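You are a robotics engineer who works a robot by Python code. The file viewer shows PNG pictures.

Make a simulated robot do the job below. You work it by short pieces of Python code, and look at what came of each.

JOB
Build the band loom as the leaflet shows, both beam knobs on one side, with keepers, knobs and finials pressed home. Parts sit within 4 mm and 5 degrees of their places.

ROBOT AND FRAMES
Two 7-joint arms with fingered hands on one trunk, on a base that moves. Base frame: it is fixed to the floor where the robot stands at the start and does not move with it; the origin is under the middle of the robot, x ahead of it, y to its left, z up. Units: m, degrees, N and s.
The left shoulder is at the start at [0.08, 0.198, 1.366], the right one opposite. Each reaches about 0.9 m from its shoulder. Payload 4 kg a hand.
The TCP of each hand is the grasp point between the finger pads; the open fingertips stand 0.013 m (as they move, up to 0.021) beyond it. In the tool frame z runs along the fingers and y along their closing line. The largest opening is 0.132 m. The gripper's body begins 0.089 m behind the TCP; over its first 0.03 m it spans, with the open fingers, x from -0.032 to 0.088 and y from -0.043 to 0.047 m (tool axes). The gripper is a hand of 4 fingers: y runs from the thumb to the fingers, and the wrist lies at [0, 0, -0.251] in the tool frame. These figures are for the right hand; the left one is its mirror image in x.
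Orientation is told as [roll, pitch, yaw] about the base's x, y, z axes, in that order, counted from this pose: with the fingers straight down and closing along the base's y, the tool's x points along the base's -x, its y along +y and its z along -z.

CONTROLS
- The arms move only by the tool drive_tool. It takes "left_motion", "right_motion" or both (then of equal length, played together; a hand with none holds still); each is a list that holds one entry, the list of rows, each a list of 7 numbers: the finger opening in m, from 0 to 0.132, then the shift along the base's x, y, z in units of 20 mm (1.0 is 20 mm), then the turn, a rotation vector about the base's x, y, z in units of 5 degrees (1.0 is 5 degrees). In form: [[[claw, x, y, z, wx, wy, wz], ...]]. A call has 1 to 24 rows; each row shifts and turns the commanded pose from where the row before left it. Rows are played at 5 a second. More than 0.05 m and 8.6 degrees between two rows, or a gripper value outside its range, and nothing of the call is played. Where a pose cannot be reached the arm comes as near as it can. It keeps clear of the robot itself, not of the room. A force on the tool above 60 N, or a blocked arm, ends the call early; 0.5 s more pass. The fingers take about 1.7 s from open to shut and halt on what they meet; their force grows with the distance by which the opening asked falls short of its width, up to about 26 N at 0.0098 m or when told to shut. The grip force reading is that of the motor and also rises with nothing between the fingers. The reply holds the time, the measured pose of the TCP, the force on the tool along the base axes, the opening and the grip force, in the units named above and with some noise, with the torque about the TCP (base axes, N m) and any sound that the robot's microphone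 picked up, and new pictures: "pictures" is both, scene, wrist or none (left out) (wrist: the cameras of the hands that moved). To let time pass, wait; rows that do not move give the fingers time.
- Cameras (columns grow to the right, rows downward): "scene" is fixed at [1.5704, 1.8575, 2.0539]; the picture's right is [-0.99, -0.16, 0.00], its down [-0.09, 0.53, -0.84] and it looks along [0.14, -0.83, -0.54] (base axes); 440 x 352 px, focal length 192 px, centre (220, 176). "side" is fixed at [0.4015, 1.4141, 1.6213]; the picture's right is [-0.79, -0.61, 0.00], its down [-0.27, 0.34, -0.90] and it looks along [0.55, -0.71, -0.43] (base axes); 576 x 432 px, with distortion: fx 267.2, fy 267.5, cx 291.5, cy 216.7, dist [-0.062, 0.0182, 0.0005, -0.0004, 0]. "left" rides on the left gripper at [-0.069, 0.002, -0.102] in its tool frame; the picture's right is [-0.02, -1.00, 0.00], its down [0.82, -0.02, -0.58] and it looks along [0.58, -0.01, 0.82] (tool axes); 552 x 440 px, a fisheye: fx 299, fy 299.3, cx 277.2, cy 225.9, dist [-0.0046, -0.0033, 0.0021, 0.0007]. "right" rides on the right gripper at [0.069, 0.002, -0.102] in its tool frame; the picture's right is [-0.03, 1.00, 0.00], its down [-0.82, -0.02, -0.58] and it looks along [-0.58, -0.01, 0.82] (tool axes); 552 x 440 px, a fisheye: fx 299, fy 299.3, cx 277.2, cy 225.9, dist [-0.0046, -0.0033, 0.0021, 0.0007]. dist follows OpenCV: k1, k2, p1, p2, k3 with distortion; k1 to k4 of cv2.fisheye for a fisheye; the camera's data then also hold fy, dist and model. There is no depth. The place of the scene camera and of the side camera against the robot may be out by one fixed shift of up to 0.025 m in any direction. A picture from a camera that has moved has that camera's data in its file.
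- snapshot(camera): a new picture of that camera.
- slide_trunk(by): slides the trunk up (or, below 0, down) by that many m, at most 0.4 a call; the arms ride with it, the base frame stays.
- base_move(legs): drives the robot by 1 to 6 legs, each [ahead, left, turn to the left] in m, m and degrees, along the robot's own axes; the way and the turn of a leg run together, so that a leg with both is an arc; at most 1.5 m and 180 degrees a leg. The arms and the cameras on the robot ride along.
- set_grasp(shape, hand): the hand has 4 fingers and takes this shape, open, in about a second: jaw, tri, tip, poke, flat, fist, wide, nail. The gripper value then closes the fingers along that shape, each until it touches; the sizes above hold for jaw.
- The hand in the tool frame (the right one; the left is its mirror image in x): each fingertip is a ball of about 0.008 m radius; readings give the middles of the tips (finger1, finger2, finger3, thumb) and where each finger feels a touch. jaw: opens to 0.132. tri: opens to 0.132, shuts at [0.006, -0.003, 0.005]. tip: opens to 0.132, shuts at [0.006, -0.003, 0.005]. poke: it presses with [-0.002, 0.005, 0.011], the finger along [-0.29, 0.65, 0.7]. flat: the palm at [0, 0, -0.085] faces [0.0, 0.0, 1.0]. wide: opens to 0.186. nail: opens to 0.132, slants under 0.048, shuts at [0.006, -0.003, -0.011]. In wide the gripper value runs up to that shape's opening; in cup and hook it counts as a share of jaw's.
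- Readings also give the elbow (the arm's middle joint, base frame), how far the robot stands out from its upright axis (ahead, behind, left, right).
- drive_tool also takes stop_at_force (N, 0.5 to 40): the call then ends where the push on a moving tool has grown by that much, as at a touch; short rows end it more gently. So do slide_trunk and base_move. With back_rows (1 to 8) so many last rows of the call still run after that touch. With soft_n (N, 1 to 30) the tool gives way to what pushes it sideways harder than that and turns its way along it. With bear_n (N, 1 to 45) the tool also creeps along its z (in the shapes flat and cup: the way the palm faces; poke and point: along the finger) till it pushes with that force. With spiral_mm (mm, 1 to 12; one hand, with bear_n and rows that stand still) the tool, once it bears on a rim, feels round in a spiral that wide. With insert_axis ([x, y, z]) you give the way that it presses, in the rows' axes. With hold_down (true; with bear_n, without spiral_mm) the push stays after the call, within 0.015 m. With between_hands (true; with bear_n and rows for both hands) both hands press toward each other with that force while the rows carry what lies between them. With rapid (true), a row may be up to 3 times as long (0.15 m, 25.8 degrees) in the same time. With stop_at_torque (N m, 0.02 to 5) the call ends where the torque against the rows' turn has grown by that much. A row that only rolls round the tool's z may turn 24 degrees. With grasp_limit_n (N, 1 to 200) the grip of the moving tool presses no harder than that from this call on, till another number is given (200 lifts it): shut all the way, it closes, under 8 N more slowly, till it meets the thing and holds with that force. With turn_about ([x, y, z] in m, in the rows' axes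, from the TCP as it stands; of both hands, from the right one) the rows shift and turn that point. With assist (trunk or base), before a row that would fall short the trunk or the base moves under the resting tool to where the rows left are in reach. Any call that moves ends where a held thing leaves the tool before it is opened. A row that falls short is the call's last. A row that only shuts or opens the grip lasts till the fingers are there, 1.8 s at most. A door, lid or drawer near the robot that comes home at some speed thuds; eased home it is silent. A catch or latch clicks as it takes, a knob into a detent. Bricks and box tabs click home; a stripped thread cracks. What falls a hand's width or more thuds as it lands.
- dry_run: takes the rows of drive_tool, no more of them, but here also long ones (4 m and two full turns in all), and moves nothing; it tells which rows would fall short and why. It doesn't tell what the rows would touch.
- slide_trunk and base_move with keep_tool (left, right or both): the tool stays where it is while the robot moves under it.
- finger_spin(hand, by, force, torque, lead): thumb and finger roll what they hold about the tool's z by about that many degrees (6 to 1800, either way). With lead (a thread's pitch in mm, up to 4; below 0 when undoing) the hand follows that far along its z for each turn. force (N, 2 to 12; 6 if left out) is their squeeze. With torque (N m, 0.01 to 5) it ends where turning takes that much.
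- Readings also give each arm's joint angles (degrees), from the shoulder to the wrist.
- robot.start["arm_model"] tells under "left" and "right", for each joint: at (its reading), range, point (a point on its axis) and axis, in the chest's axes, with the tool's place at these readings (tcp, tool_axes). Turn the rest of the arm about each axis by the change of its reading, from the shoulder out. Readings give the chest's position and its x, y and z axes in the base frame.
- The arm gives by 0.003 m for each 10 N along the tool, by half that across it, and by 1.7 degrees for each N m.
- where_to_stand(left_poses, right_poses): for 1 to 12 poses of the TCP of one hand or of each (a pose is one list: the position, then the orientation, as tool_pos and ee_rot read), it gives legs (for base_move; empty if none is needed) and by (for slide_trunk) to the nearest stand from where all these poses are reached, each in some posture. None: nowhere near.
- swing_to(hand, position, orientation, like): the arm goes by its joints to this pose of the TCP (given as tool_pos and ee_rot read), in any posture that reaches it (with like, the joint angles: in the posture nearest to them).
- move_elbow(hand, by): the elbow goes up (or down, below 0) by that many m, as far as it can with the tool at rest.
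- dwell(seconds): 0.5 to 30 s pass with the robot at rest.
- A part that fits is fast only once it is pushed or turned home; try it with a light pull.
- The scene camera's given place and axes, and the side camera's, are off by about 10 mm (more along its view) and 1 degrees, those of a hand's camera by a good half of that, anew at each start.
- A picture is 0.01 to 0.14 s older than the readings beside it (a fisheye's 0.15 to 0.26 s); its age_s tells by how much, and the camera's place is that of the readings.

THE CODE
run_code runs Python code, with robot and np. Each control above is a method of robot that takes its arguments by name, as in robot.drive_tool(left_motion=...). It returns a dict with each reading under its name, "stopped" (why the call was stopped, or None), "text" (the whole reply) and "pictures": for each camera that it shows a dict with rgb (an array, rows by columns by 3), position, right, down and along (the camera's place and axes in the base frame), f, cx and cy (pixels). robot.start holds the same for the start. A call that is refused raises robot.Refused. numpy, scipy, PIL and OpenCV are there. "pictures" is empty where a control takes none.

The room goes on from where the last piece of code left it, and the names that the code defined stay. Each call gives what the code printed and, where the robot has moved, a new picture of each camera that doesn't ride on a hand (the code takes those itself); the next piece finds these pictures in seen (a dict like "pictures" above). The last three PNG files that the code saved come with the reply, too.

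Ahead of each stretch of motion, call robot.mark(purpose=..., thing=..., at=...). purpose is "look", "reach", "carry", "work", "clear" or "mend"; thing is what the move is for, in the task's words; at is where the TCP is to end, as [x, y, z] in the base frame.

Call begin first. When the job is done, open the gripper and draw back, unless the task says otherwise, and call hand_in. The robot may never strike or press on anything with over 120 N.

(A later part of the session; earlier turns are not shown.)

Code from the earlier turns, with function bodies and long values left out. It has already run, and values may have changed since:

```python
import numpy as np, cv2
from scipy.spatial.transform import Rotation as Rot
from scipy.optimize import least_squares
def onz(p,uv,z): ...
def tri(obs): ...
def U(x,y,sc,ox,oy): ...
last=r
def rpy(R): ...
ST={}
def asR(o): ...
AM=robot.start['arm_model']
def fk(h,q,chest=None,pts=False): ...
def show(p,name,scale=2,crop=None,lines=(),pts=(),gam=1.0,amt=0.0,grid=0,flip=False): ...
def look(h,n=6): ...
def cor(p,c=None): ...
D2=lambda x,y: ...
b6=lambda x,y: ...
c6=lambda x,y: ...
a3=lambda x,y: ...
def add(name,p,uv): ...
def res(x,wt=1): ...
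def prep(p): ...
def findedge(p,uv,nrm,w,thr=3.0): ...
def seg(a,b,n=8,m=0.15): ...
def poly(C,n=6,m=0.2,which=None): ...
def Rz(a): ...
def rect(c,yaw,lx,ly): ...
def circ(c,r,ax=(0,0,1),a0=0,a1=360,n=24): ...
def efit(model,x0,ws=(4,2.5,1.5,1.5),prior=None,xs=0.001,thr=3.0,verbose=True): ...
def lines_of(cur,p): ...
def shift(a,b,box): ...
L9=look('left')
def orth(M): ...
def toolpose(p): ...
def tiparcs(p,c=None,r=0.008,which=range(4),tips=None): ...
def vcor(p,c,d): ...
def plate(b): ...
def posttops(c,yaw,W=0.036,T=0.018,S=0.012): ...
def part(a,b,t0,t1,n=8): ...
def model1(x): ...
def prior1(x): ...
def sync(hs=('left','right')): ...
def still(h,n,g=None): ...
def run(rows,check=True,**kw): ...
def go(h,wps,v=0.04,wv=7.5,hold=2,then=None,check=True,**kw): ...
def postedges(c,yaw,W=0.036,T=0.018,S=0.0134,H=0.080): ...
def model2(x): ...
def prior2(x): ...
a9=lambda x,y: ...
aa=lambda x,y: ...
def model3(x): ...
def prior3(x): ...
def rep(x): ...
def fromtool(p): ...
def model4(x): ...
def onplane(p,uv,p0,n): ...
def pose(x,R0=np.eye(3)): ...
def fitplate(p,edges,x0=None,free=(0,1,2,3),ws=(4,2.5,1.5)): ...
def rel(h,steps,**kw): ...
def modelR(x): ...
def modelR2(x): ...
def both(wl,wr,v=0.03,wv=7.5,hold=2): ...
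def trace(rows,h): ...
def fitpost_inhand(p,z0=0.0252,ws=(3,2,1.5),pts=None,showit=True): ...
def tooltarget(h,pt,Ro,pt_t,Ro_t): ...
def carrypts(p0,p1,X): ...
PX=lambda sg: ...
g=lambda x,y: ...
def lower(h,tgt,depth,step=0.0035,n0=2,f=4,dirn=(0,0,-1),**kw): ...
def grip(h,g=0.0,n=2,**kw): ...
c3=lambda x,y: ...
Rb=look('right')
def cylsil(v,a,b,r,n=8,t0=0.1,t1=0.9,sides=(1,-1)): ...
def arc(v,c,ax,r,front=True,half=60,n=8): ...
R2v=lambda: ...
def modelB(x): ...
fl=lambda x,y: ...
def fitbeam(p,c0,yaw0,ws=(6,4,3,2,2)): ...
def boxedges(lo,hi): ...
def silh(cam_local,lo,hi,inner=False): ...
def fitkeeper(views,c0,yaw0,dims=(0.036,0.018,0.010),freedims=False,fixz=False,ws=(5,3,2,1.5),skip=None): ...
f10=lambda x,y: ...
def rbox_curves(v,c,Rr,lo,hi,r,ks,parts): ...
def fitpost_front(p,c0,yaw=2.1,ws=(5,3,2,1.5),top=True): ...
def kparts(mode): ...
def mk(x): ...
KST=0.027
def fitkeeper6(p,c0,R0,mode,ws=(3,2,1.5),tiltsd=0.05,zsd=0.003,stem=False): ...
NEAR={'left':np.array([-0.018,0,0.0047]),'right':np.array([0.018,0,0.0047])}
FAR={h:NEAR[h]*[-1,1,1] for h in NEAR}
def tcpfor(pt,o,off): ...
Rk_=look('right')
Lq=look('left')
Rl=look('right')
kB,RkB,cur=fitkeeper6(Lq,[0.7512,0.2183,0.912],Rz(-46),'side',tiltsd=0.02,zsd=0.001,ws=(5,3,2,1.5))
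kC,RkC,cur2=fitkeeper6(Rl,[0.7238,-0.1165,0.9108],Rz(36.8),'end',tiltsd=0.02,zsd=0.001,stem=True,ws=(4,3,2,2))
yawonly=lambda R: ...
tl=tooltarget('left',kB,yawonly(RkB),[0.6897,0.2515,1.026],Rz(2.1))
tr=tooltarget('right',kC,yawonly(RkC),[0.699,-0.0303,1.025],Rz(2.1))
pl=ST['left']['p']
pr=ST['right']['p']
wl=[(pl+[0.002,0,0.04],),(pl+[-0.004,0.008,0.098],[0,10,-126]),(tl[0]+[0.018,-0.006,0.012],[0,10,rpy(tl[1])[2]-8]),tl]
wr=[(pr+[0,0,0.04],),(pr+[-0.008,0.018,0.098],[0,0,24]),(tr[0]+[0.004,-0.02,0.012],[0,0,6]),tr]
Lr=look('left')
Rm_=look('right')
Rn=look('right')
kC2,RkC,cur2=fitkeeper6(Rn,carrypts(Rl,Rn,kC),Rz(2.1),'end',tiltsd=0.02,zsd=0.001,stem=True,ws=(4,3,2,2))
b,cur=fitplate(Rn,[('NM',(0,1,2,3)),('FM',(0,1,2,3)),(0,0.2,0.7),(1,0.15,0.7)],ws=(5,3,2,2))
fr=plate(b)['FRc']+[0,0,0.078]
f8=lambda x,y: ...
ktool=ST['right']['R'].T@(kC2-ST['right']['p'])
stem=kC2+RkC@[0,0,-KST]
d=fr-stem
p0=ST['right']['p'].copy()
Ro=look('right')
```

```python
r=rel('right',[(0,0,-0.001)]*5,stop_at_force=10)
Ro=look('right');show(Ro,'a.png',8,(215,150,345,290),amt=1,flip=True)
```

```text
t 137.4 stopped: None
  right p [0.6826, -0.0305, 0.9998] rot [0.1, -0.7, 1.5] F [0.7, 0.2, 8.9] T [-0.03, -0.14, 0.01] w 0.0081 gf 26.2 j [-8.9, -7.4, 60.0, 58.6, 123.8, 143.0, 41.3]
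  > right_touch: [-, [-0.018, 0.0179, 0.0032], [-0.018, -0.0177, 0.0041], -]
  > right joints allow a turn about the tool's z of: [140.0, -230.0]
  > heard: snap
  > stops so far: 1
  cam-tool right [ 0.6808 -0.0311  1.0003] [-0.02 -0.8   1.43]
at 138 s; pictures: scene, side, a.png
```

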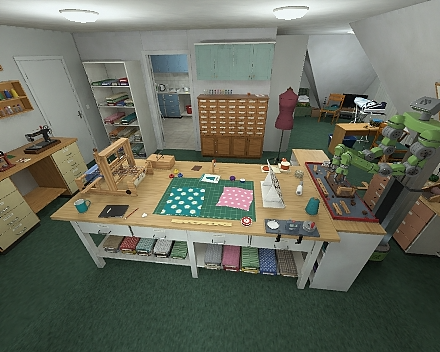

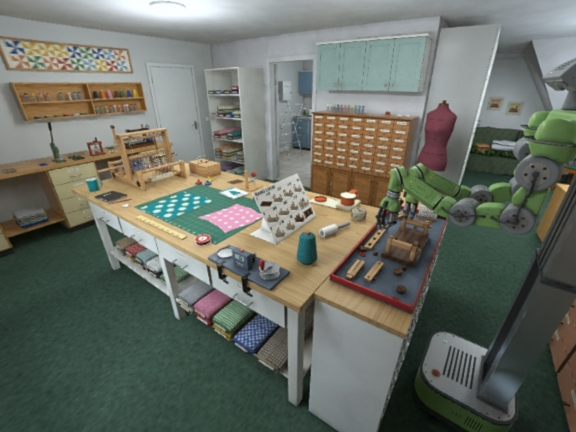

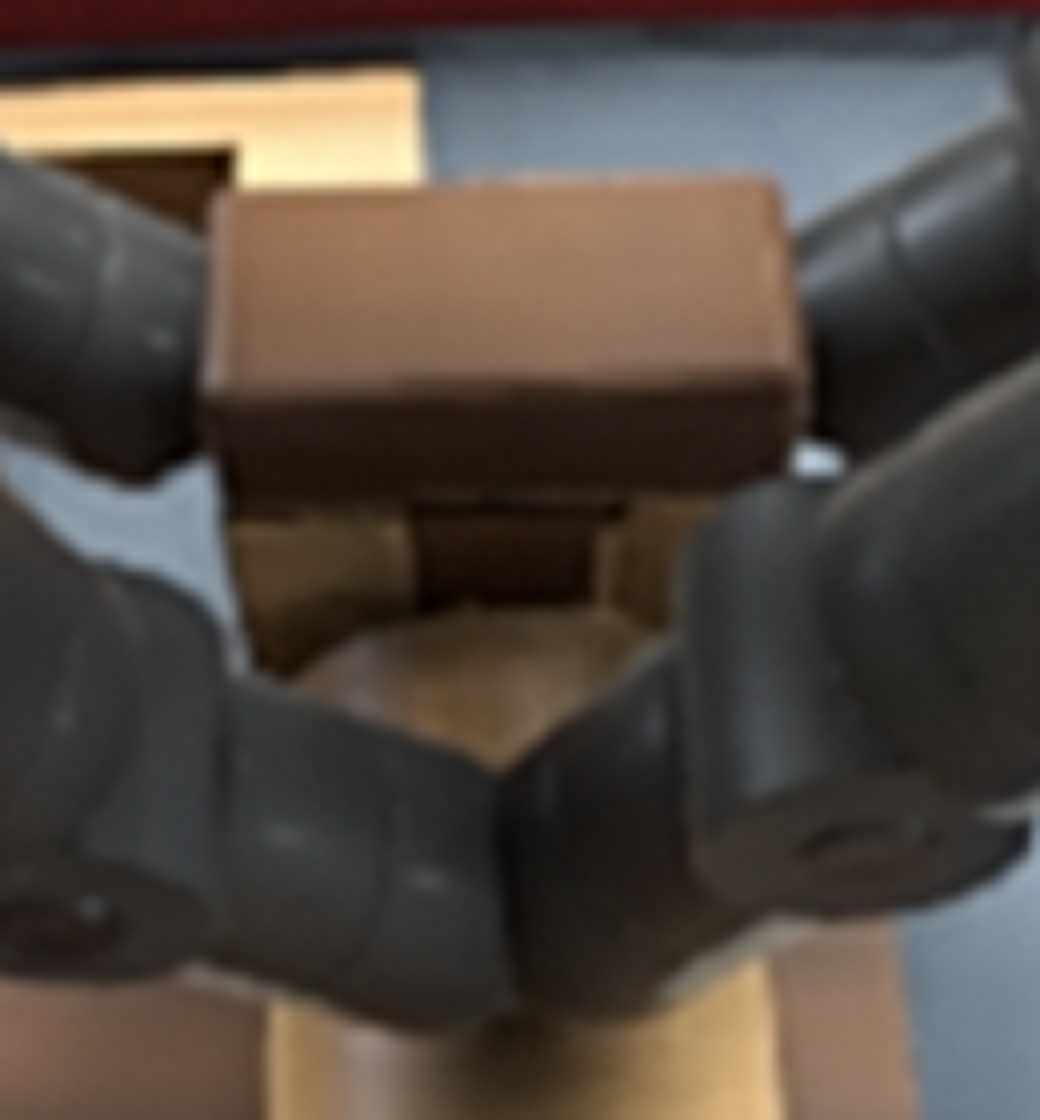

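```python
Ls=look('left')
g=lambda x,y:U(x,y,10,170,125)
print('fallen',onz(cor(Lr),[g(226,392),g(590,332),g(625,438),g(262,495),g(385,490),g(500,470)],0.902))
print('floor edge',onz(cor(Lr),[g(270,295),g(610,243)],0.885))
print('rim foot',onz(cor(Lr),[g(0,90),g(130,290),g(285,535)],0.884),'rim top',onz(cor(Lr),[g(0,375),g(200,655)],0.91))
print('rack',onz(cor(Lr),[g(280,242),g(645,92)],0.9035))
print('ring',onz(cor(Lr),[g(720,432)],0.888),onz(cor(L9),D2(551,446),0.888))
f10=lambda x,y:np.array([355-1,350-1])-U(x,y,10,0,0)
print('upright tenon',onz(cor(Rb),[f10(905,215),f10(980,88),f10(1075,255),f10(1155,55)],0.902))
print(*tri([(cor(Rb),f10(905,215)),(cor(Rk_),fl(790,342))]))
print(*tri([(cor(Rb),f10(1155,55)),(cor(Rl),fl(889,322))]))
show(Ls,'a.png',6,(130,100,310,230),amt=0.6,gam=0.7);show(Rn,'b.png',12,(490,200,552,270),amt=1,flip=True,gam=0.8)
```

```text
fallen [[0.8238 0.277  0.902 ]
 [0.7896 0.2836 0.902 ]
 [0.7915 0.295  0.902 ]
 [0.8264 0.2884 0.902 ]
 [0.815  0.2922 0.902 ]
 [0.8039 0.2941 0.902 ]]
floor edge [[0.8237 0.2773 0.885 ]
 [0.7906 0.2842 0.885 ]]
rim foot [[0.8376 0.2475 0.884 ]
 [0.837  0.2718 0.884 ]
 [0.8369 0.3035 0.884 ]] rim top [[0.8379 0.2634 0.91  ]
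 [0.8368 0.298  0.91  ]]
rack [[0.8105 0.2643 0.9035]
 [0.7746 0.2629 0.9035]]
ring [[0.7885 0.3056 0.888 ]] [[0.7911 0.3219 0.888 ]]
upright tenon [[ 0.7863 -0.1641  0.902 ]
 [ 0.8091 -0.1722  0.902 ]
 [ 0.7803 -0.18    0.902 ]
 [ 0.8164 -0.1907  0.902 ]]
[ 0.7704 -0.1644  0.9127] [array([-1.1, -0.6]), array([1.1, 1.8])]
[ 0.7934 -0.1881  0.9165] [array([-0.6, -0.2]), array([0.7, 0.7])]
at 141 s; pictures: a.png, b.png
```

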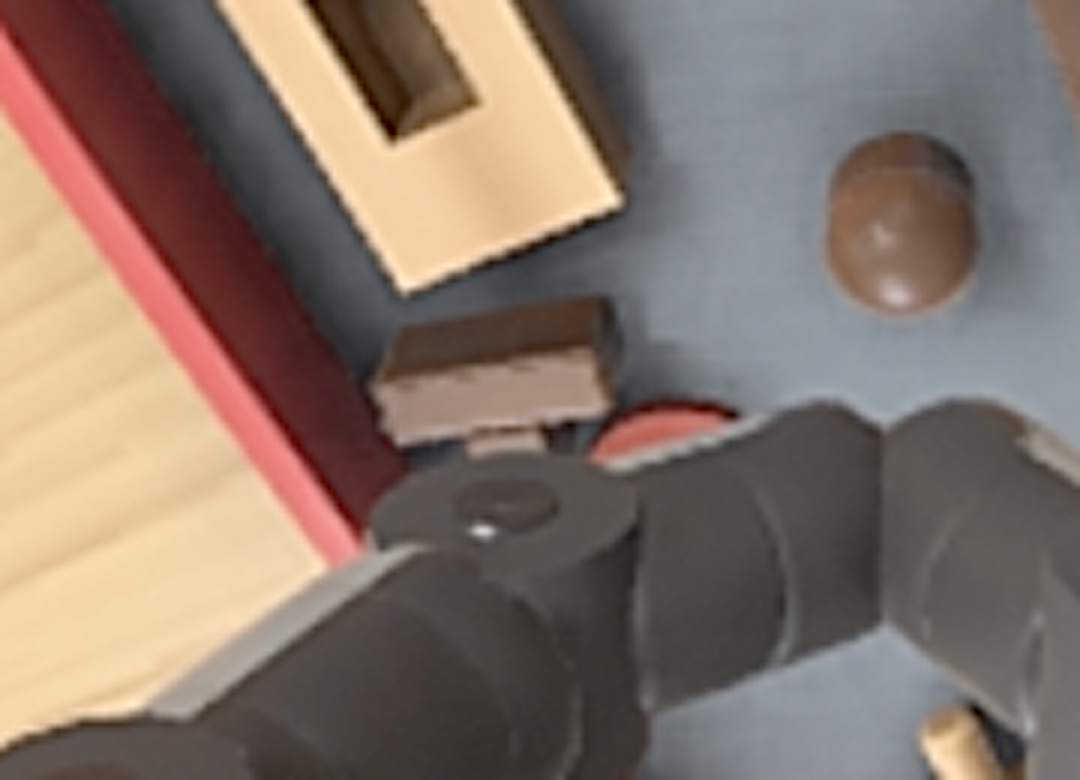

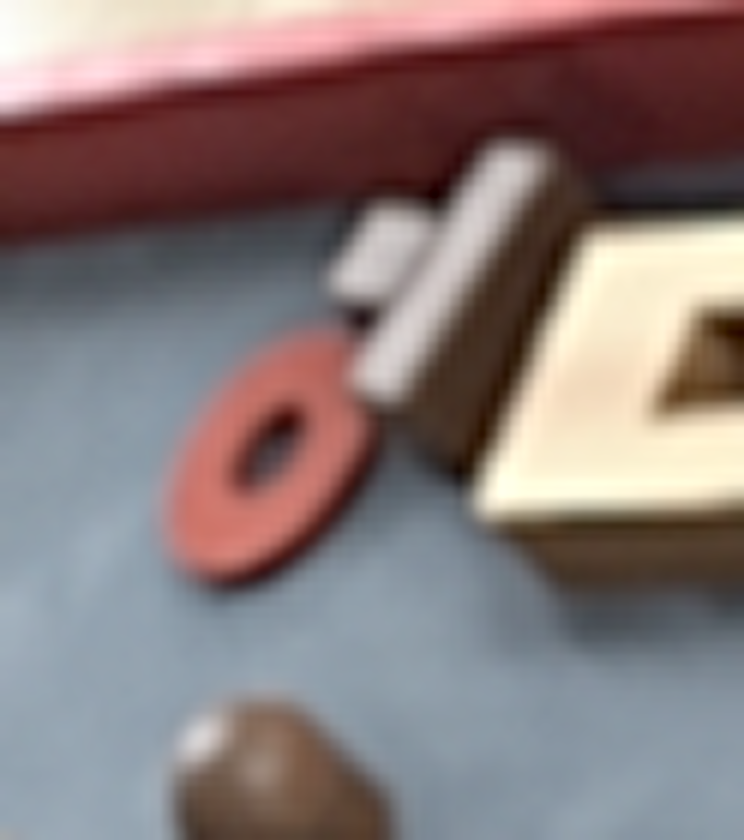

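```python
robot.mark(purpose='reach',thing='keeper for the near right fork',at=[0.7868,-0.109,0.91])
r=rel('right',[(0,0,0.004),(0,0,0,None,0.05)])
p=ST['right']['p']; oD=[0,0,88.6]; tD=tcpfor([0.7865,-0.1272,0.9052],oD,NEAR['right'])
oF=[0,4,-4]; tF=tcpfor([0.8110,0.2925,0.935],oF,NEAR['left'])
wr=[(p+[0.002,-0.002,0.024],),([0.735,-0.075,1.02],[0,0,35],0.04),(tD+[-0.004,0.002,0.06],[0,0,78],0.032),(tD+[0,0,0.028],oD,0.032)]
wl=[([0.77,0.28,1.02],[0,7,-55],0.03),(tF+[0,0,0.025],[0,4,-12],0.044),(tF,oF,0.044)]
r=run(both(wl,wr,v=0.028,hold=3))
Lt=look('left');Rp_=look('right');show(Lt,'l.png');show(Rp_,'r.png')
```

```text
t 142.1 stopped: None
  right p [0.6809, -0.031, 0.9999] rot [0.2, -0.2, 1.5] F [-0.6, 0.9, 0.1] T [-0.03, 0.01, 0.01] w 0.0488 gf 0.0 j [-8.8, -7.8, 60.6, 58.3, 123.4, 143.6, 40.8]
  > right joints allow a turn about the tool's z of: [140.0, -230.0]
  > stops so far: 1
  cam-tool right [ 0.6794 -0.0321  0.9996] [ 0.06 -0.33  1.44]
t 146.4 stopped: None
  left p [0.7928, 0.2924, 0.9393] rot [0.0, 4.2, -4.2] F [1.1, -0.1, -0.3] T [0.03, 0.0, -0.03] w 0.0418 gf 0.0 j [-0.8, 30.3, 41.6, 13.7, 34.7, -108.9, 121.5]
  right p [0.7881, -0.1064, 0.9383] rot [0.0, 0.2, 88.4] F [-0.2, -0.2, -0.7] T [0.03, -0.01, -0.01] w 0.0323 gf 0.1 j [1.1, 20.6, 44.2, 26.9, 143.5, 111.7, -35.8]
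  > left_mean force: [0.17, 0.19, -0.32]
  > right_mean force: [-0.11, 0.01, -0.17]
  > left joints allow a turn about the tool's z of: [300.0, -50.0]
  > right joints allow a turn about the tool's z of: [210.0, -140.0]
  > stops so far: 1
  cam-tool left [0.794  0.2926 0.9403] [ 0.04  4.09 -4.1 ]
  cam-tool right [ 0.7874 -0.1078  0.9381] [-0.05  0.04 88.25]
at 146 s; pictures: scene, side, l.png, r.png
```

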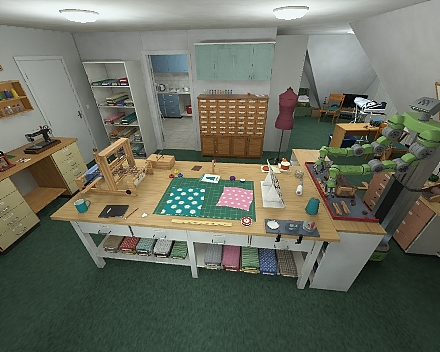

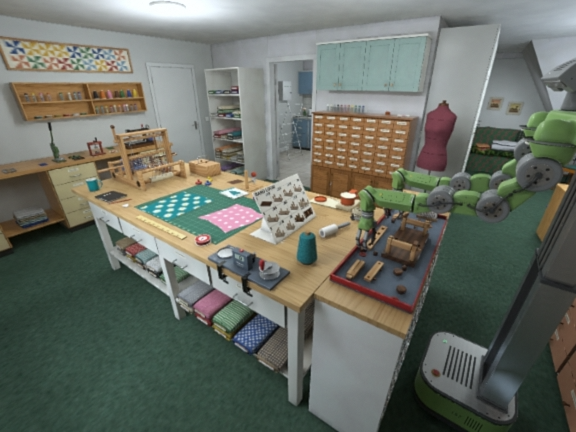

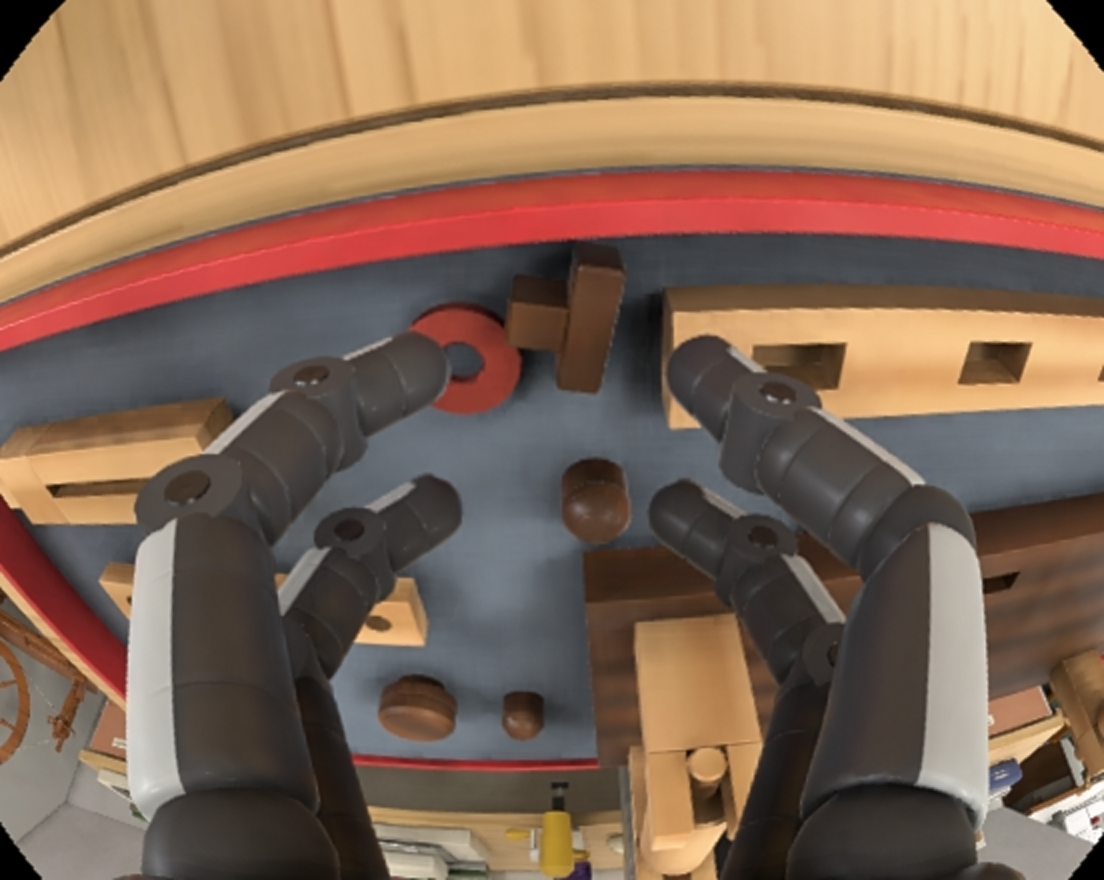

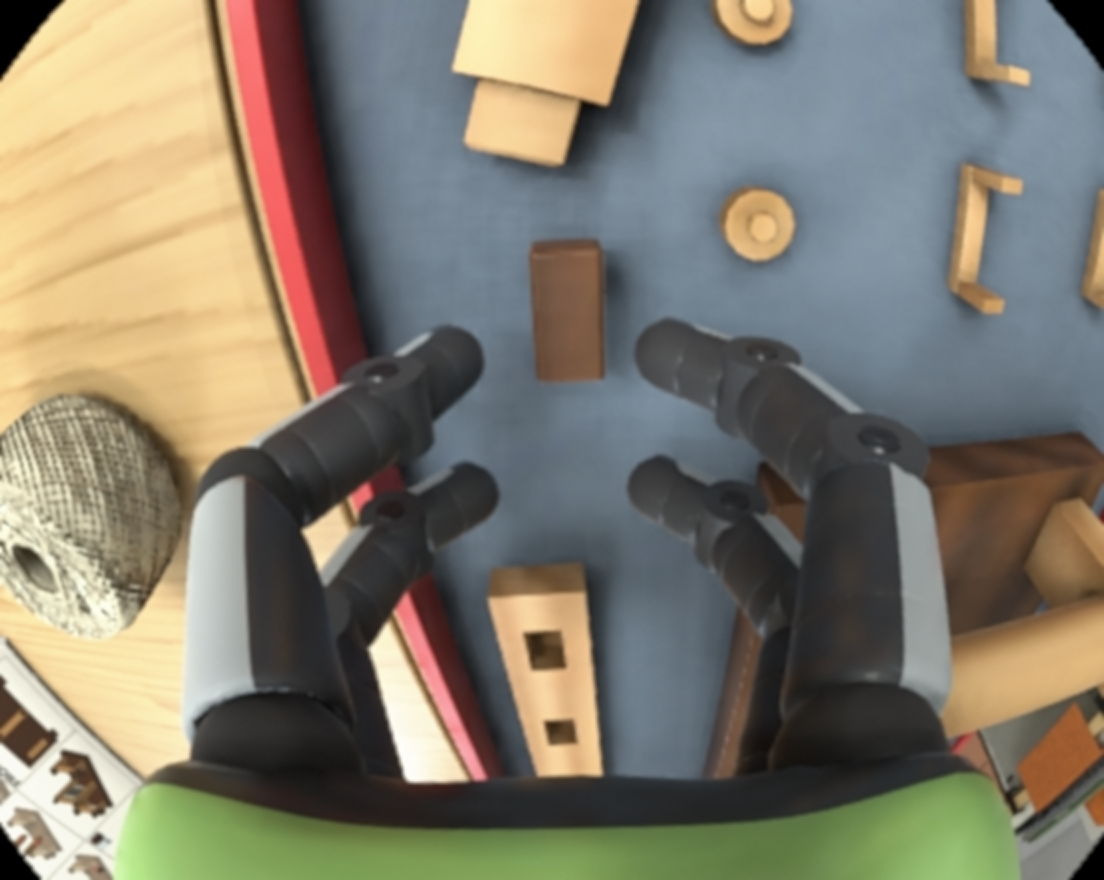

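```python
kD,RkD,cur=fitkeeper6(Rp_,[0.784,-0.126,0.9112],Rz(-1.4),'free',tiltsd=0.002,zsd=0.0007,ws=(6,4,3,2,2))
show(Rp_,'a.png',6,(240,100,330,210),[u for _,u in cur],amt=1)
yw=Rot.from_matrix(RkD).as_euler('xyz',degrees=True)[2]; oD=[0,0,90+yw]; tD=tcpfor([kD[0],kD[1],kD[2]-0.006],oD,NEAR['right']);print(tD)
assert np.linalg.norm(kD[:2]-[0.785,-0.1265])<0.004 and abs(yw+1.4)<3
r=go('right',[(tD+[0,0,0.012],oD,0.031),(tD,oD,0.03)],v=0.012,hold=1)
r=grip('right',grasp_limit_n=16)
Rq=look('right');show(Rq,'b.png',6,(220,110,340,260),amt=1)
```

```text
n 34 of 32 med res 0.12 rms 0.3
keeper top [ 0.7842 -0.1267  0.9113] rot [ 0.   -0.   -1.43] sd [0.0701 0.1782 0.4302] [0.1 0.1 0.4] stem [ 0.7842 -0.1267  0.8843]
[ 0.7847 -0.1087  0.91  ]
t 147.8 stopped: None
  right p [0.7857, -0.1071, 0.9107] rot [0.1, 0.0, 88.9] F [-0.7, -0.2, -0.4] T [-0.03, -0.01, 0.01] w 0.0307 gf 0.1 j [1.1, 21.8, 39.5, 26.9, 145.9, 106.8, -33.9]
  > right joints allow a turn about the tool's z of: [210.0, -140.0]
  > stops so far: 1
  cam-tool right [ 0.7854 -0.1093  0.9116] [ 0.06  0.09 88.81]
t 149.5 stopped: None
  right p [0.7857, -0.107, 0.9105] rot [0.1, 0.0, 88.9] F [-0.5, 0.1, 0.3] T [-0.02, 0.01, 0.03] w 0.009 gf 16.6 j [1.1, 21.8, 39.5, 26.9, 145.9, 106.8, -33.9]
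  > left_mean force: [0.08, -0.07, 0.16]
  > right_mean force: [0.1, 0.06, 0.08]
  > right_touch: [[0.0178, 0.0089, 0.005], -, -, [0.0185, -0.0092, 0.0049]]
  > right joints allow a turn about the tool's z of: [210.0, -140.0]
  > stops so far: 1
  cam-tool right [ 0.7855 -0.1092  0.9115] [ 0.07  0.1  88.82]
[[0.018, 0.0146, 0.0057], [-0.0178, 0.0048, 0.0048], [-0.0183, -0.0075, 0.0053], [0.0182, -0.0152, 0.0053]]
at 150 s; pictures: scene, side, a.png, b.png
```

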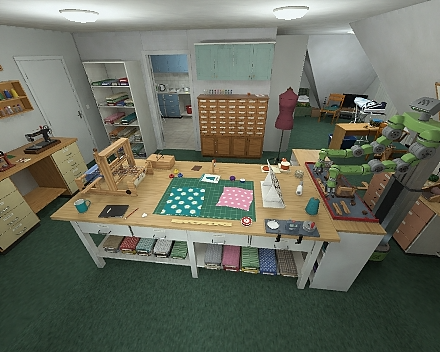

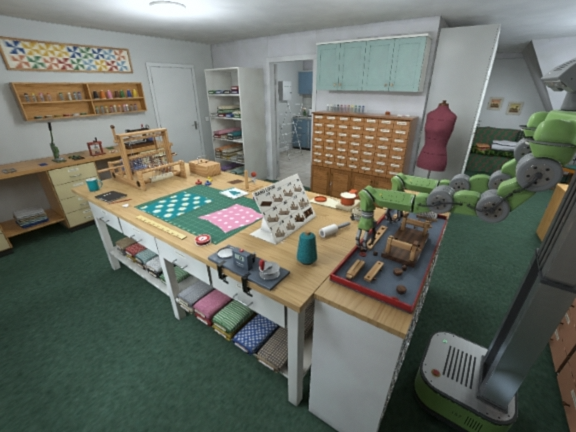

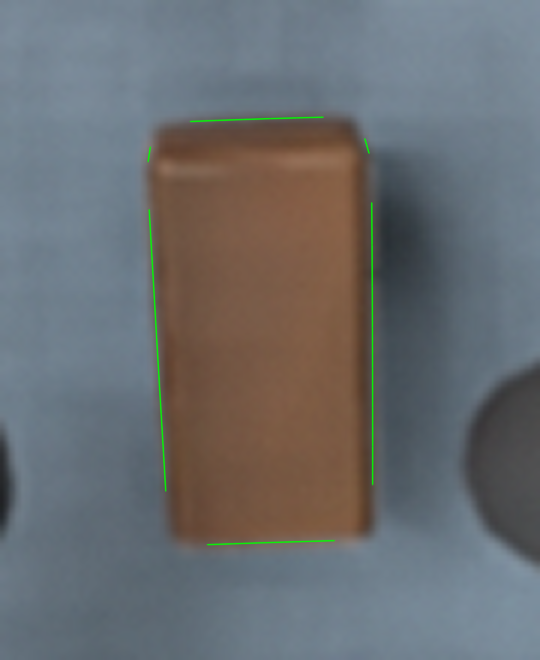

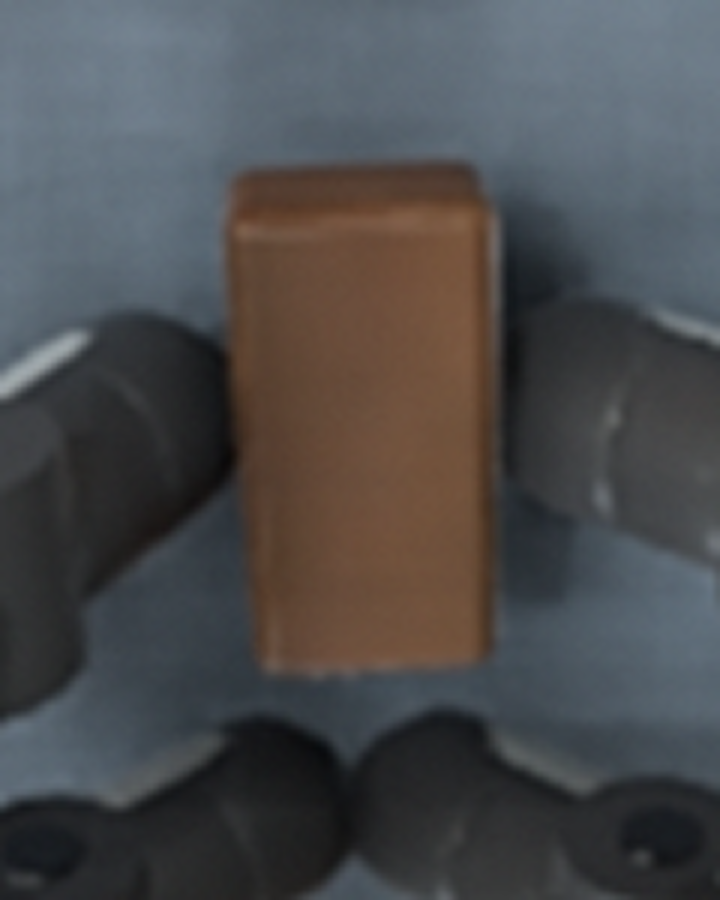

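```python
robot.mark(purpose='carry',thing='keeper for the near right fork',at=[0.5823,-0.0165,1.003])
p=ST['right']['p']
r=go('right',[(p+[0,0,0.035],),([0.745,-0.105,1.005],[0,0,90]),([0.65,-0.075,1.035],[0,0,91.5]),([0.592,-0.026,1.033],[0,0,92.1]),([0.5823,-0.0165,1.025],[0,0,92.2])],v=0.03,hold=3)
Rr_=look('right')
kD2,RkD,cur=fitkeeper6(Rr_,carrypts(Rq,Rr_,kD+[0.0007,0,0]),Rz(2),'side',tiltsd=0.03,zsd=0.001,ws=(5,3,2,2))
pt,cur3=fitpost_front(Rr_,np.array([0.583,-0.0345,0.991]))
show(Rr_,'a.png',6,(210,70,350,250),[u for _,u in cur+cur3],amt=1)
```

```text
t 152.9 stopped: None
  right p [0.582, -0.0148, 1.0246] rot [0.1, -0.2, 92.2] F [-0.1, -0.4, -0.9] T [0.01, 0.0, -0.01] w 0.0097 gf 16.2 j [-13.8, -40.4, 89.8, 62.4, 121.7, 145.9, -46.8]
  > left_mean force: [0.06, 0.31, -0.26]
  > right_mean force: [-0.01, 0.28, -0.07]
  > right_touch: [[0.0172, 0.0094, 0.004], -, -, [0.0177, -0.0088, 0.004]]
  > right joints allow a turn about the tool's z of: [230.0, -130.0]
  > stops so far: 1
  cam-tool right [ 0.5823 -0.0169  1.024 ] [ 0.15 -0.19 92.24]
n 34 of 32 med res 0.33 rms 0.62
keeper top [ 0.5835 -0.0355  1.0246] rot [8.14 1.12 5.01] sd [0.1228 0.3956 0.6041] [3.6 1.9 0.4] stem [ 0.5826 -0.0317  0.9979]
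n 33 of 32 med res 0.13 rms 0.27
post top [ 0.5837 -0.0352  0.9911] -0.016855492327084137 [0.1542 0.1515 0.3262 3.2094]
at 153 s; pictures: scene, side, a.png
```

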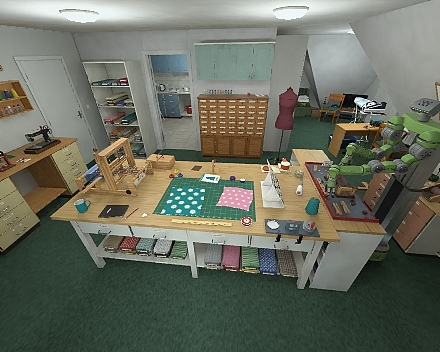

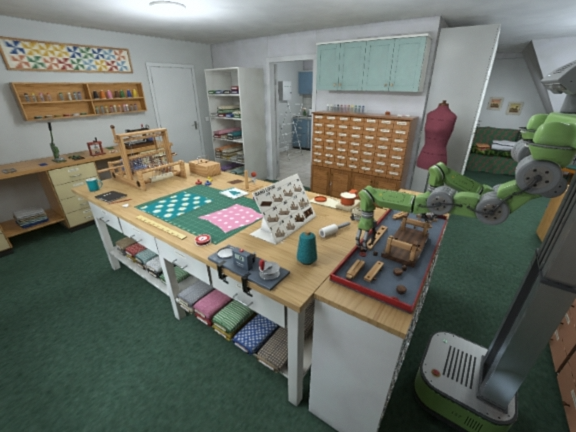

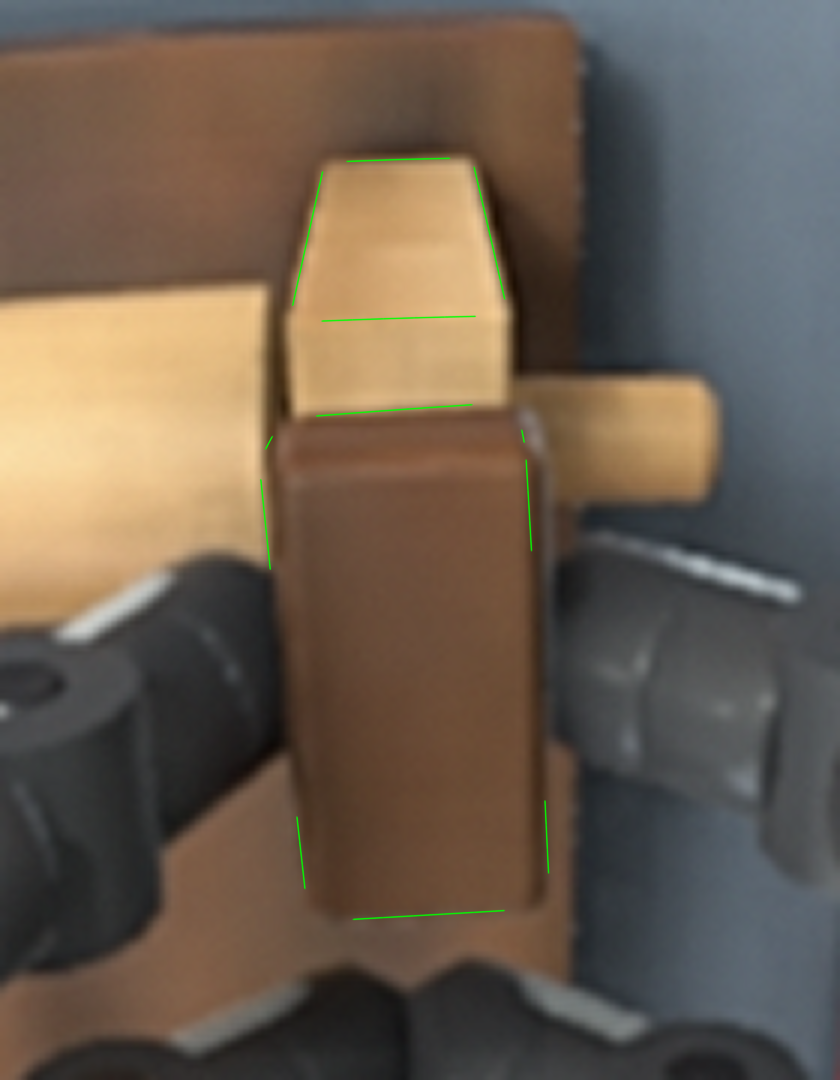

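```python
k0,R0k,cur=fitkeeper6(Rq,[0.7852,-0.1268,0.9113],Rz(-1.3),'side',tiltsd=0.003,zsd=0.001,ws=(3,2,2))
kD2,RkD,cur=fitkeeper6(Rr_,carrypts(Rq,Rr_,k0)+[0.0006,0.0002,0],Rz(2.2),'side',tiltsd=0.003,zsd=0.001,ws=(1.5,1.5))
show(Rr_,'b.png',6,(210,70,350,250),[u for _,u in cur+cur3],amt=1)
d=pt-(kD2+[0,0,-KST]);print(d)
assert np.abs(d[:2]).max()<0.003
p0=ST['right']['p'].copy()
robot.mark(purpose='work',thing='keeper pressed into the near right fork',at=(p0+[d[0],d[1],d[2]-0.015]).tolist())
r=lower('right',(p0+[d[0],d[1],-0.003],ST['right']['R']),-d[2]+0.015-0.003+0.006,step=0.0025,f=9)
print(ST['right']['p']-p0)
Rs=look('right');show(Rs,'a.png',6,(210,70,350,250),amt=1)
```

```text
n 34 of 32 med res 0.29 rms 0.51
keeper top [ 0.7842 -0.128   0.9141] rot [-0.   -0.02 -1.05] sd [0.073  0.186  0.4075] [0.2 0.2 0.3] stem [ 0.7842 -0.128   0.8871]
n 33 of 32 med res 0.14 rms 0.41
keeper top [ 0.5831 -0.0353  1.0269] rot [0.   0.01 3.53] sd [0.0663 0.189  0.4165] [0.2 0.2 0.3] stem [ 0.5831 -0.0353  0.9999]
[ 0.0006  0.0002 -0.0088]
t 156.3 stopped: stopped in row 13 (right hand): the force on the tool changed by as much as was asked; the commanded pose now lies on the row's line, as far along as the tool got
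  right p [0.5844, -0.0155, 0.9994] rot [-0.2, 0.1, 92.2] F [-0.1, -0.1, 1.9] T [-0.05, 0.03, -0.01] w 0.0093 gf 16.3 j [-14.1, -38.3, 83.6, 64.5, 124.8, 141.5, -43.1]
  > right_touch: [[0.0175, 0.0091, 0.0048], -, -, [0.0181, -0.0096, 0.0043]]
  > right joints allow a turn about the tool's z of: [230.0, -130.0]
  > heard: snap
  > stops so far: 1
  > stopped in row 13 (right hand): the force on the tool changed by as much as was asked; the commanded pose now lies on the row's line, as far along as the tool got
  cam-tool right [ 0.5842 -0.0163  0.9987] [-0.13  0.06 92.15]
[ 0.0018  0.0006 -0.0253]
at 156 s; pictures: scene, side, b.png, a.png
```

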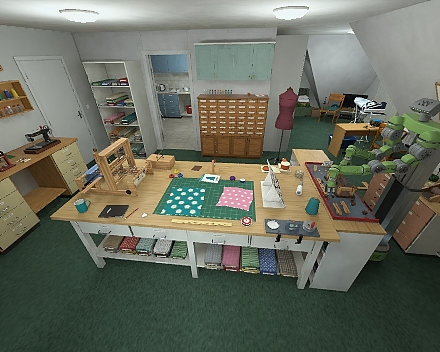

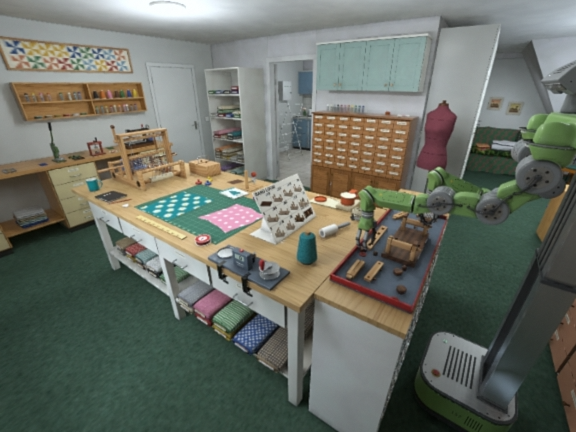

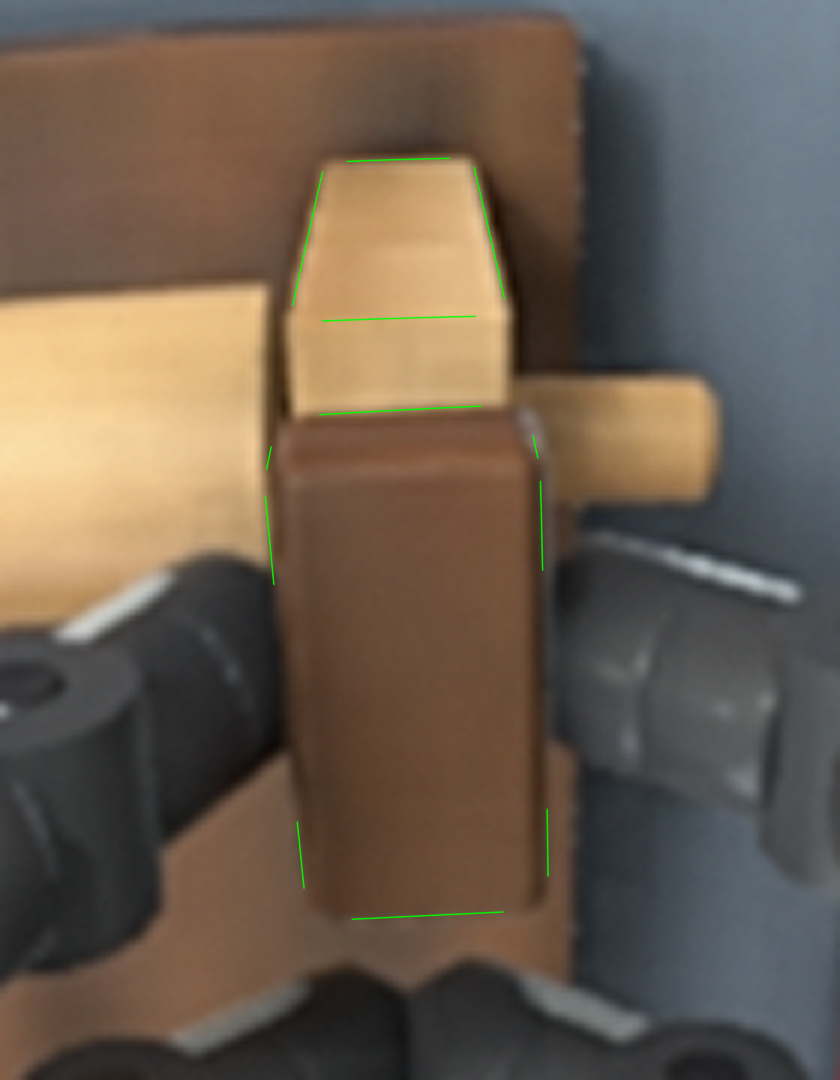

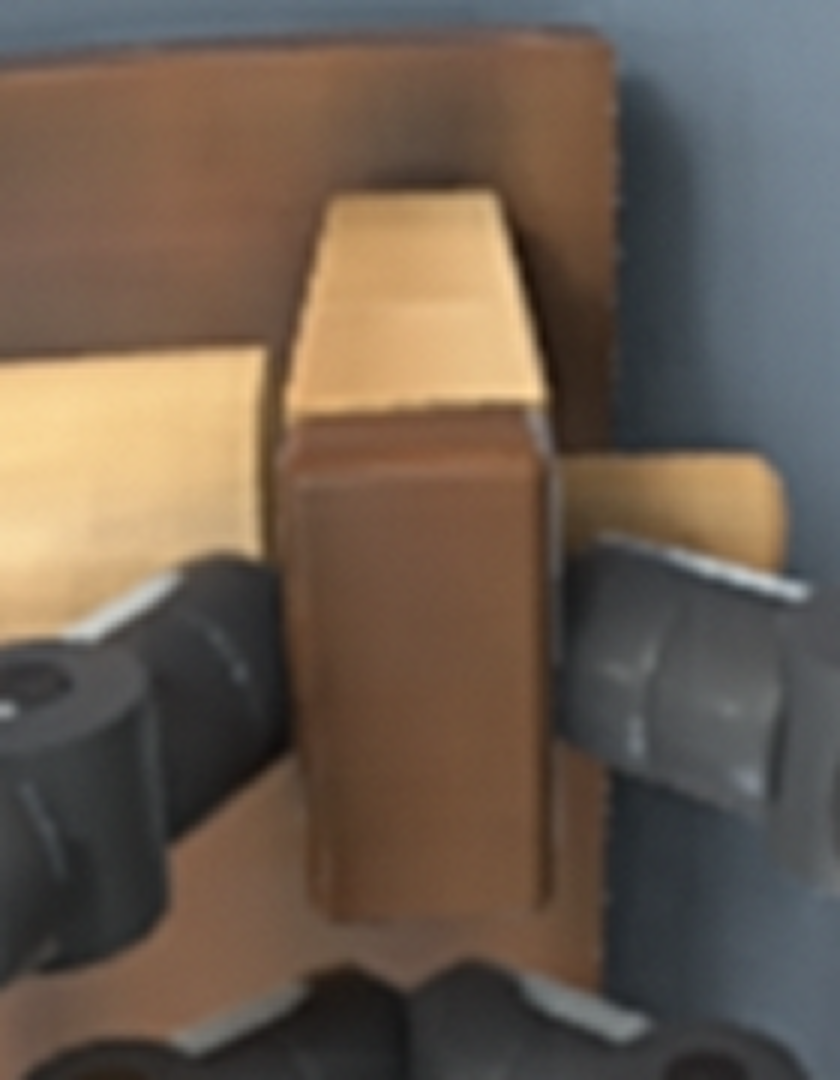

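```python
Lu=look('left')
show(Lu,'a.png',8,(190,90,360,230),amt=0.6,gam=0.7)
for nm,ps in [('ins L',[[0.55,0.245,0.969,0,-90,2],[0.51,0.245,0.969,0,-90,2]]),('ins R',[[0.56,-0.035,0.969,0,-90,2],[0.52,-0.036,0.969,0,-90,2]]),
  ('all near',[[0.55,0.245,0.969,0,-90,2],[0.51,0.245,0.969,0,-90,2],[0.56,-0.035,0.969,0,-90,2],[0.52,-0.036,0.969,0,-90,2],[0.575,0.36,0.9,0,0,0],[0.557,0.546,0.897,0,0,-90]]),
  ('regrasp',[[0.655,0.11,0.941,0,-60,2]]),('ins keeper',[[0.708,0.2515,0.993,0,30,2],[0.708,0.2515,1.03,0,30,2]])]:
    print(nm,robot.where_to_stand(left_poses=ps)['text'].replace('\n',' '))
```

```text
ins L legs: [] by: 0.0
ins R legs: [[0.0, -0.075, 0.0]] by: 0.0
all near legs: [[-0.075, 0.0, 0.0]] by: -0.1
regrasp legs: [] by: 0.0
ins keeper legs: [[0.0, 0.225, 0.0], [0.0, 0.0, -30.0]] by: 0.0
at 156 s; pictures: scene, side, a.png
```

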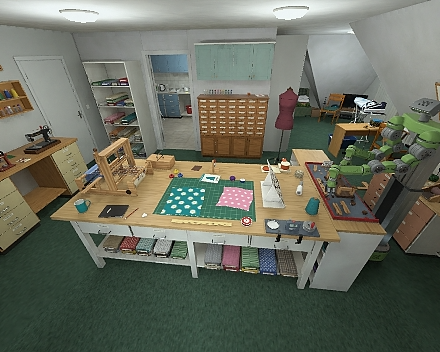

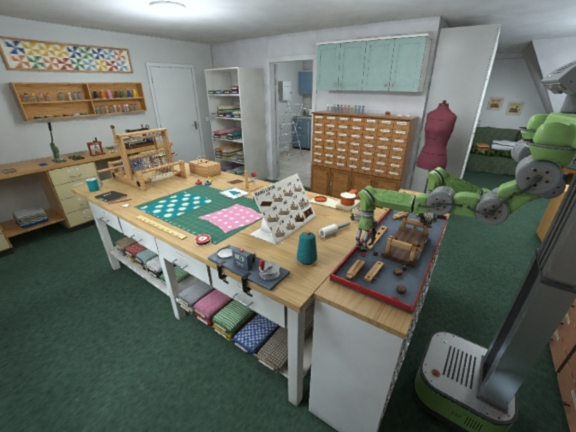

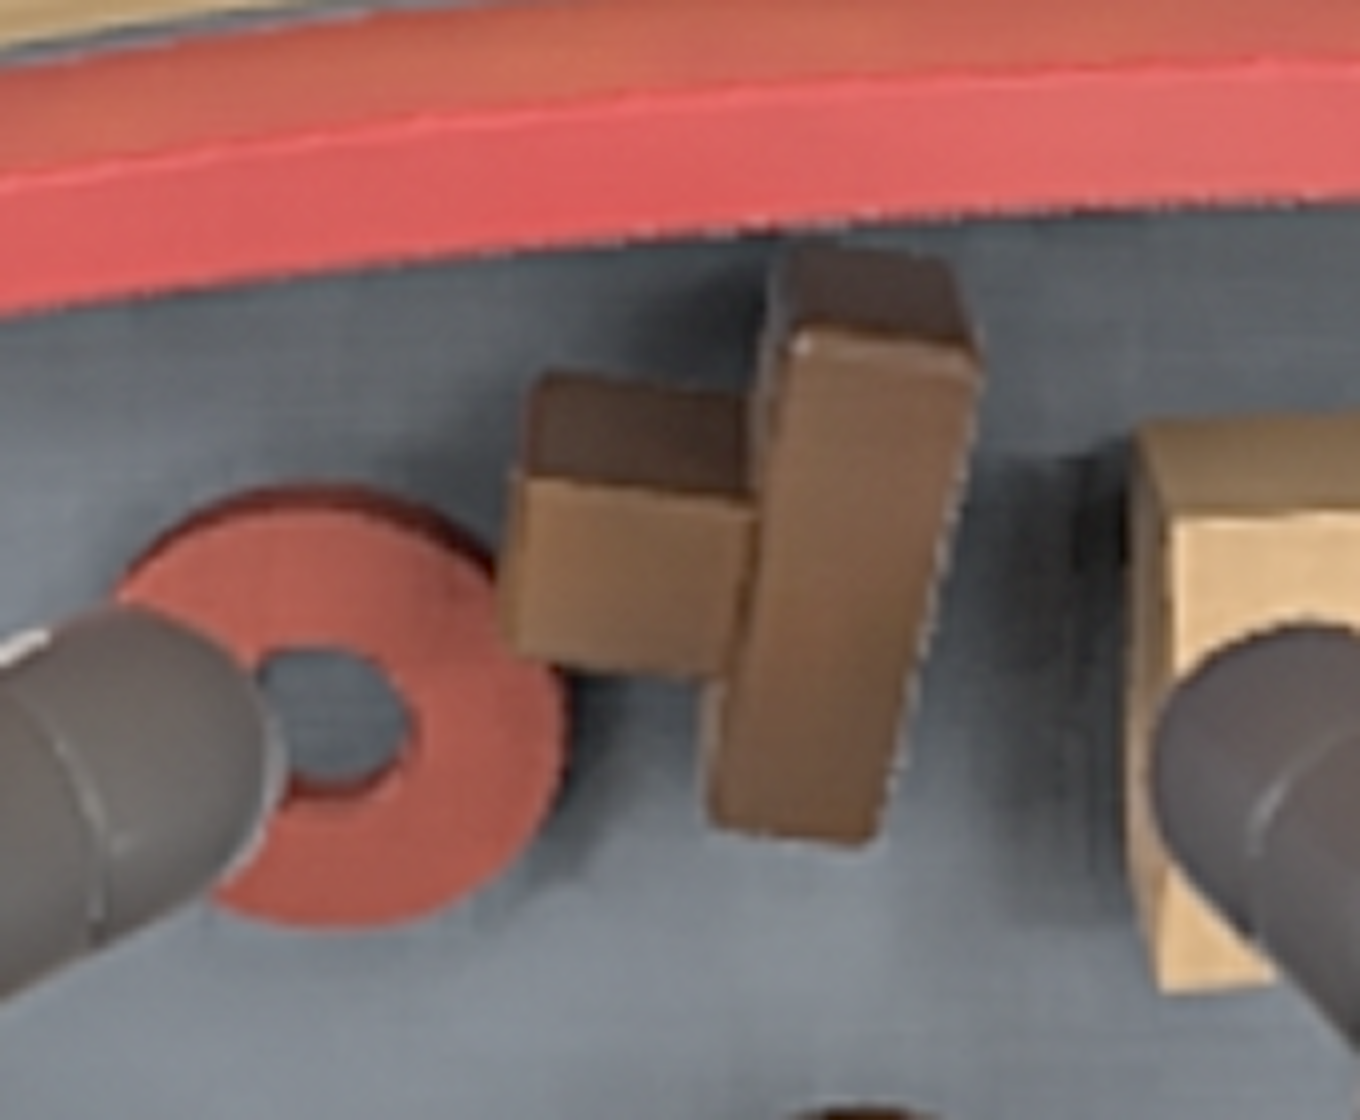

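```python
g=lambda x,y:U(x,y,8,190,90); v=cor(Lu)
print('head',onz(v,[g(790,335),g(980,350),g(880,845),g(705,828)],0.902),'\nstem',onz(v,[g(520,478),g(755,498),g(720,678),g(505,655)],0.9015))
print('rack',onz(v,[g(1170,517),g(1162,992)],0.9035),onz(v,[g(1135,428)],0.884))
print(tri([(v,g(1170,517)),(cor(Ls),U(405,293,6,130,100))]),tri([(v,g(1162,992)),(cor(Ls),U(625,203,6,130,100))]))
print(tri([(v,g(880,845)),(cor(Ls),U(590,346,6,130,100))]),tri([(v,g(980,350)),(cor(Ls),U(372,386,6,130,100))]))
print('ring',onz(v,[g(335,718),g(568,720),g(340,932),g(325,503)],0.888))
print('finial',onz(v,[D2(596,508),D2(561,508),D2(631,508)],0.902),onz(cor(Ls),[U(903,245,6,130,100)],0.902))
def ik(h,pos,o,q0=None,chest=None,n=1,seed=0):
    Rt=asR(o);rg=np.array(AM[h]['range']);q0=np.array(last[h+'_joint angles'] if q0 is None else q0,float);rs=np.random.RandomState(seed);out=[]
    for i in range(n):
        qs=np.clip(q0 if i==0 else rs.uniform(rg[:,0],rg[:,1]),rg[:,0]+1e-3,rg[:,1]-1e-3)
        def f(q):
            p,R=fk(h,q,chest);return np.r_[(p-pos)*1000,np.degrees(Rot.from_matrix(R@Rt.T).as_rotvec())*2,(q-qs)*0.003]
        so=least_squares(f,qs,bounds=(rg[:,0],rg[:,1]),max_nfev=40)
        out.append((np.linalg.norm(so.fun[:6]).round(1),so.x.round(0)))
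    return sorted(out,key=lambda t:t[0])
for pt_ in (15,20,25,30):
    for z in (0.998,1.03):
        o=[0,pt_,2];print(pt_,z,ik('left',tcpfor([0.69,0.2515,z],o,FAR['left']),o,n=1))
for pt_ in (-60,-65,-70):
    o=[0,pt_,2];print(pt_,ik('left',tcpfor([0.665,0.11,0.923],o,FAR['left']),o,q0=[-40,-20,30,80,20,-80,120],n=3))
```

```text
head [[0.8224 0.2864 0.902 ]
 [0.8211 0.2752 0.902 ]
 [0.7863 0.2815 0.902 ]
 [0.7881 0.293  0.902 ]] 
stem [[0.8138 0.3029 0.9015]
 [0.8116 0.2888 0.9015]
 [0.7991 0.2915 0.9015]
 [0.8015 0.3049 0.9015]]
rack [[0.8106 0.2637 0.9035]
 [0.7743 0.262  0.9035]] [[0.8079 0.2627 0.884 ]]
(array([0.8103, 0.2644, 0.9038]), [array([-1.4,  0.9]), array([-0.7, -0.5])]) (array([0.7741, 0.2629, 0.9039]), [array([-1.4,  0.9]), array([-0.8, -0.7])])
(array([0.788 , 0.2821, 0.9052]), [array([-0.9,  0.6]), array([-0.5, -0.4])]) (array([0.8221, 0.2762, 0.9054]), [array([-1.2,  0.8]), array([-0.6, -0.4])])
ring [[0.7898 0.3192 0.888 ]
 [0.7886 0.3026 0.888 ]
 [0.7711 0.3214 0.888 ]
 [0.8067 0.3177 0.888 ]]
finial [[0.7429 0.2827 0.902 ]
 [0.7434 0.2936 0.902 ]
 [0.7422 0.2718 0.902 ]] [[0.7405 0.2842 0.902 ]]
15 0.998 [(np.float64(0.0), array([  -5.,   17.,   71.,    2.,   51., -133.,  146.]))]
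15 1.03 [(np.float64(0.0), array([  -5.,   17.,   75.,    2.,   56., -140.,  151.]))]
20 0.998 [(np.float64(0.0), array([  -4.,   25.,   61.,    2.,   55., -138.,  149.]))]
20 1.03 [(np.float64(0.0), array([  -4.,   25.,   65.,    2.,   61., -146.,  156.]))]
25 0.998 [(np.float64(0.0), array([  -4.,   33.,   50.,    2.,   59., -143.,  153.]))]
25 1.03 [(np.float64(0.0), array([  -4.,   33.,   55.,    2.,   66., -152.,  160.]))]
30 0.998 [(np.float64(0.0), array([  -4.,   43.,   37.,    2.,   62., -146.,  155.]))]
30 1.03 [(np.float64(0.0), array([  -4.,   41.,   43.,    2.,   71., -157.,  164.]))]
-60 [(np.float64(0.0), array([-44., -23.,  23.,  93., -32., -65., 169.])), (np.float64(46.1), array([ -23.,  -63.,   95.,   34., -164.,    2.,  -95.])), (np.float64(299.3), array([ 107.,  124.,   95.,  123., -110.,   48.,   59.]))]
-65 [(np.float64(0.0), array([ -46.,  -52.,   90.,   31.,  -62.,  -51., -161.])), (np.float64(1.1), array([-46.,  -6., -12., 111., -38., -63., 172.])), (np.float64(299.1), array([ 107.,  124.,   95.,  123., -111.,   48.,   59.]))]
-70 [(np.float64(0.0), array([ -48.,  -33.,   40.,   75.,  -55.,  -58., -172.])), (np.float64(7.9), array([-45.,  -8., -12., 111., -43., -58., 172.])), (np.float64(299.3), array([ 107.,  124.,   95.,  123., -111.,   49.,   59.]))]
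at 156 s; pictures: none, as the robot has not moved
```

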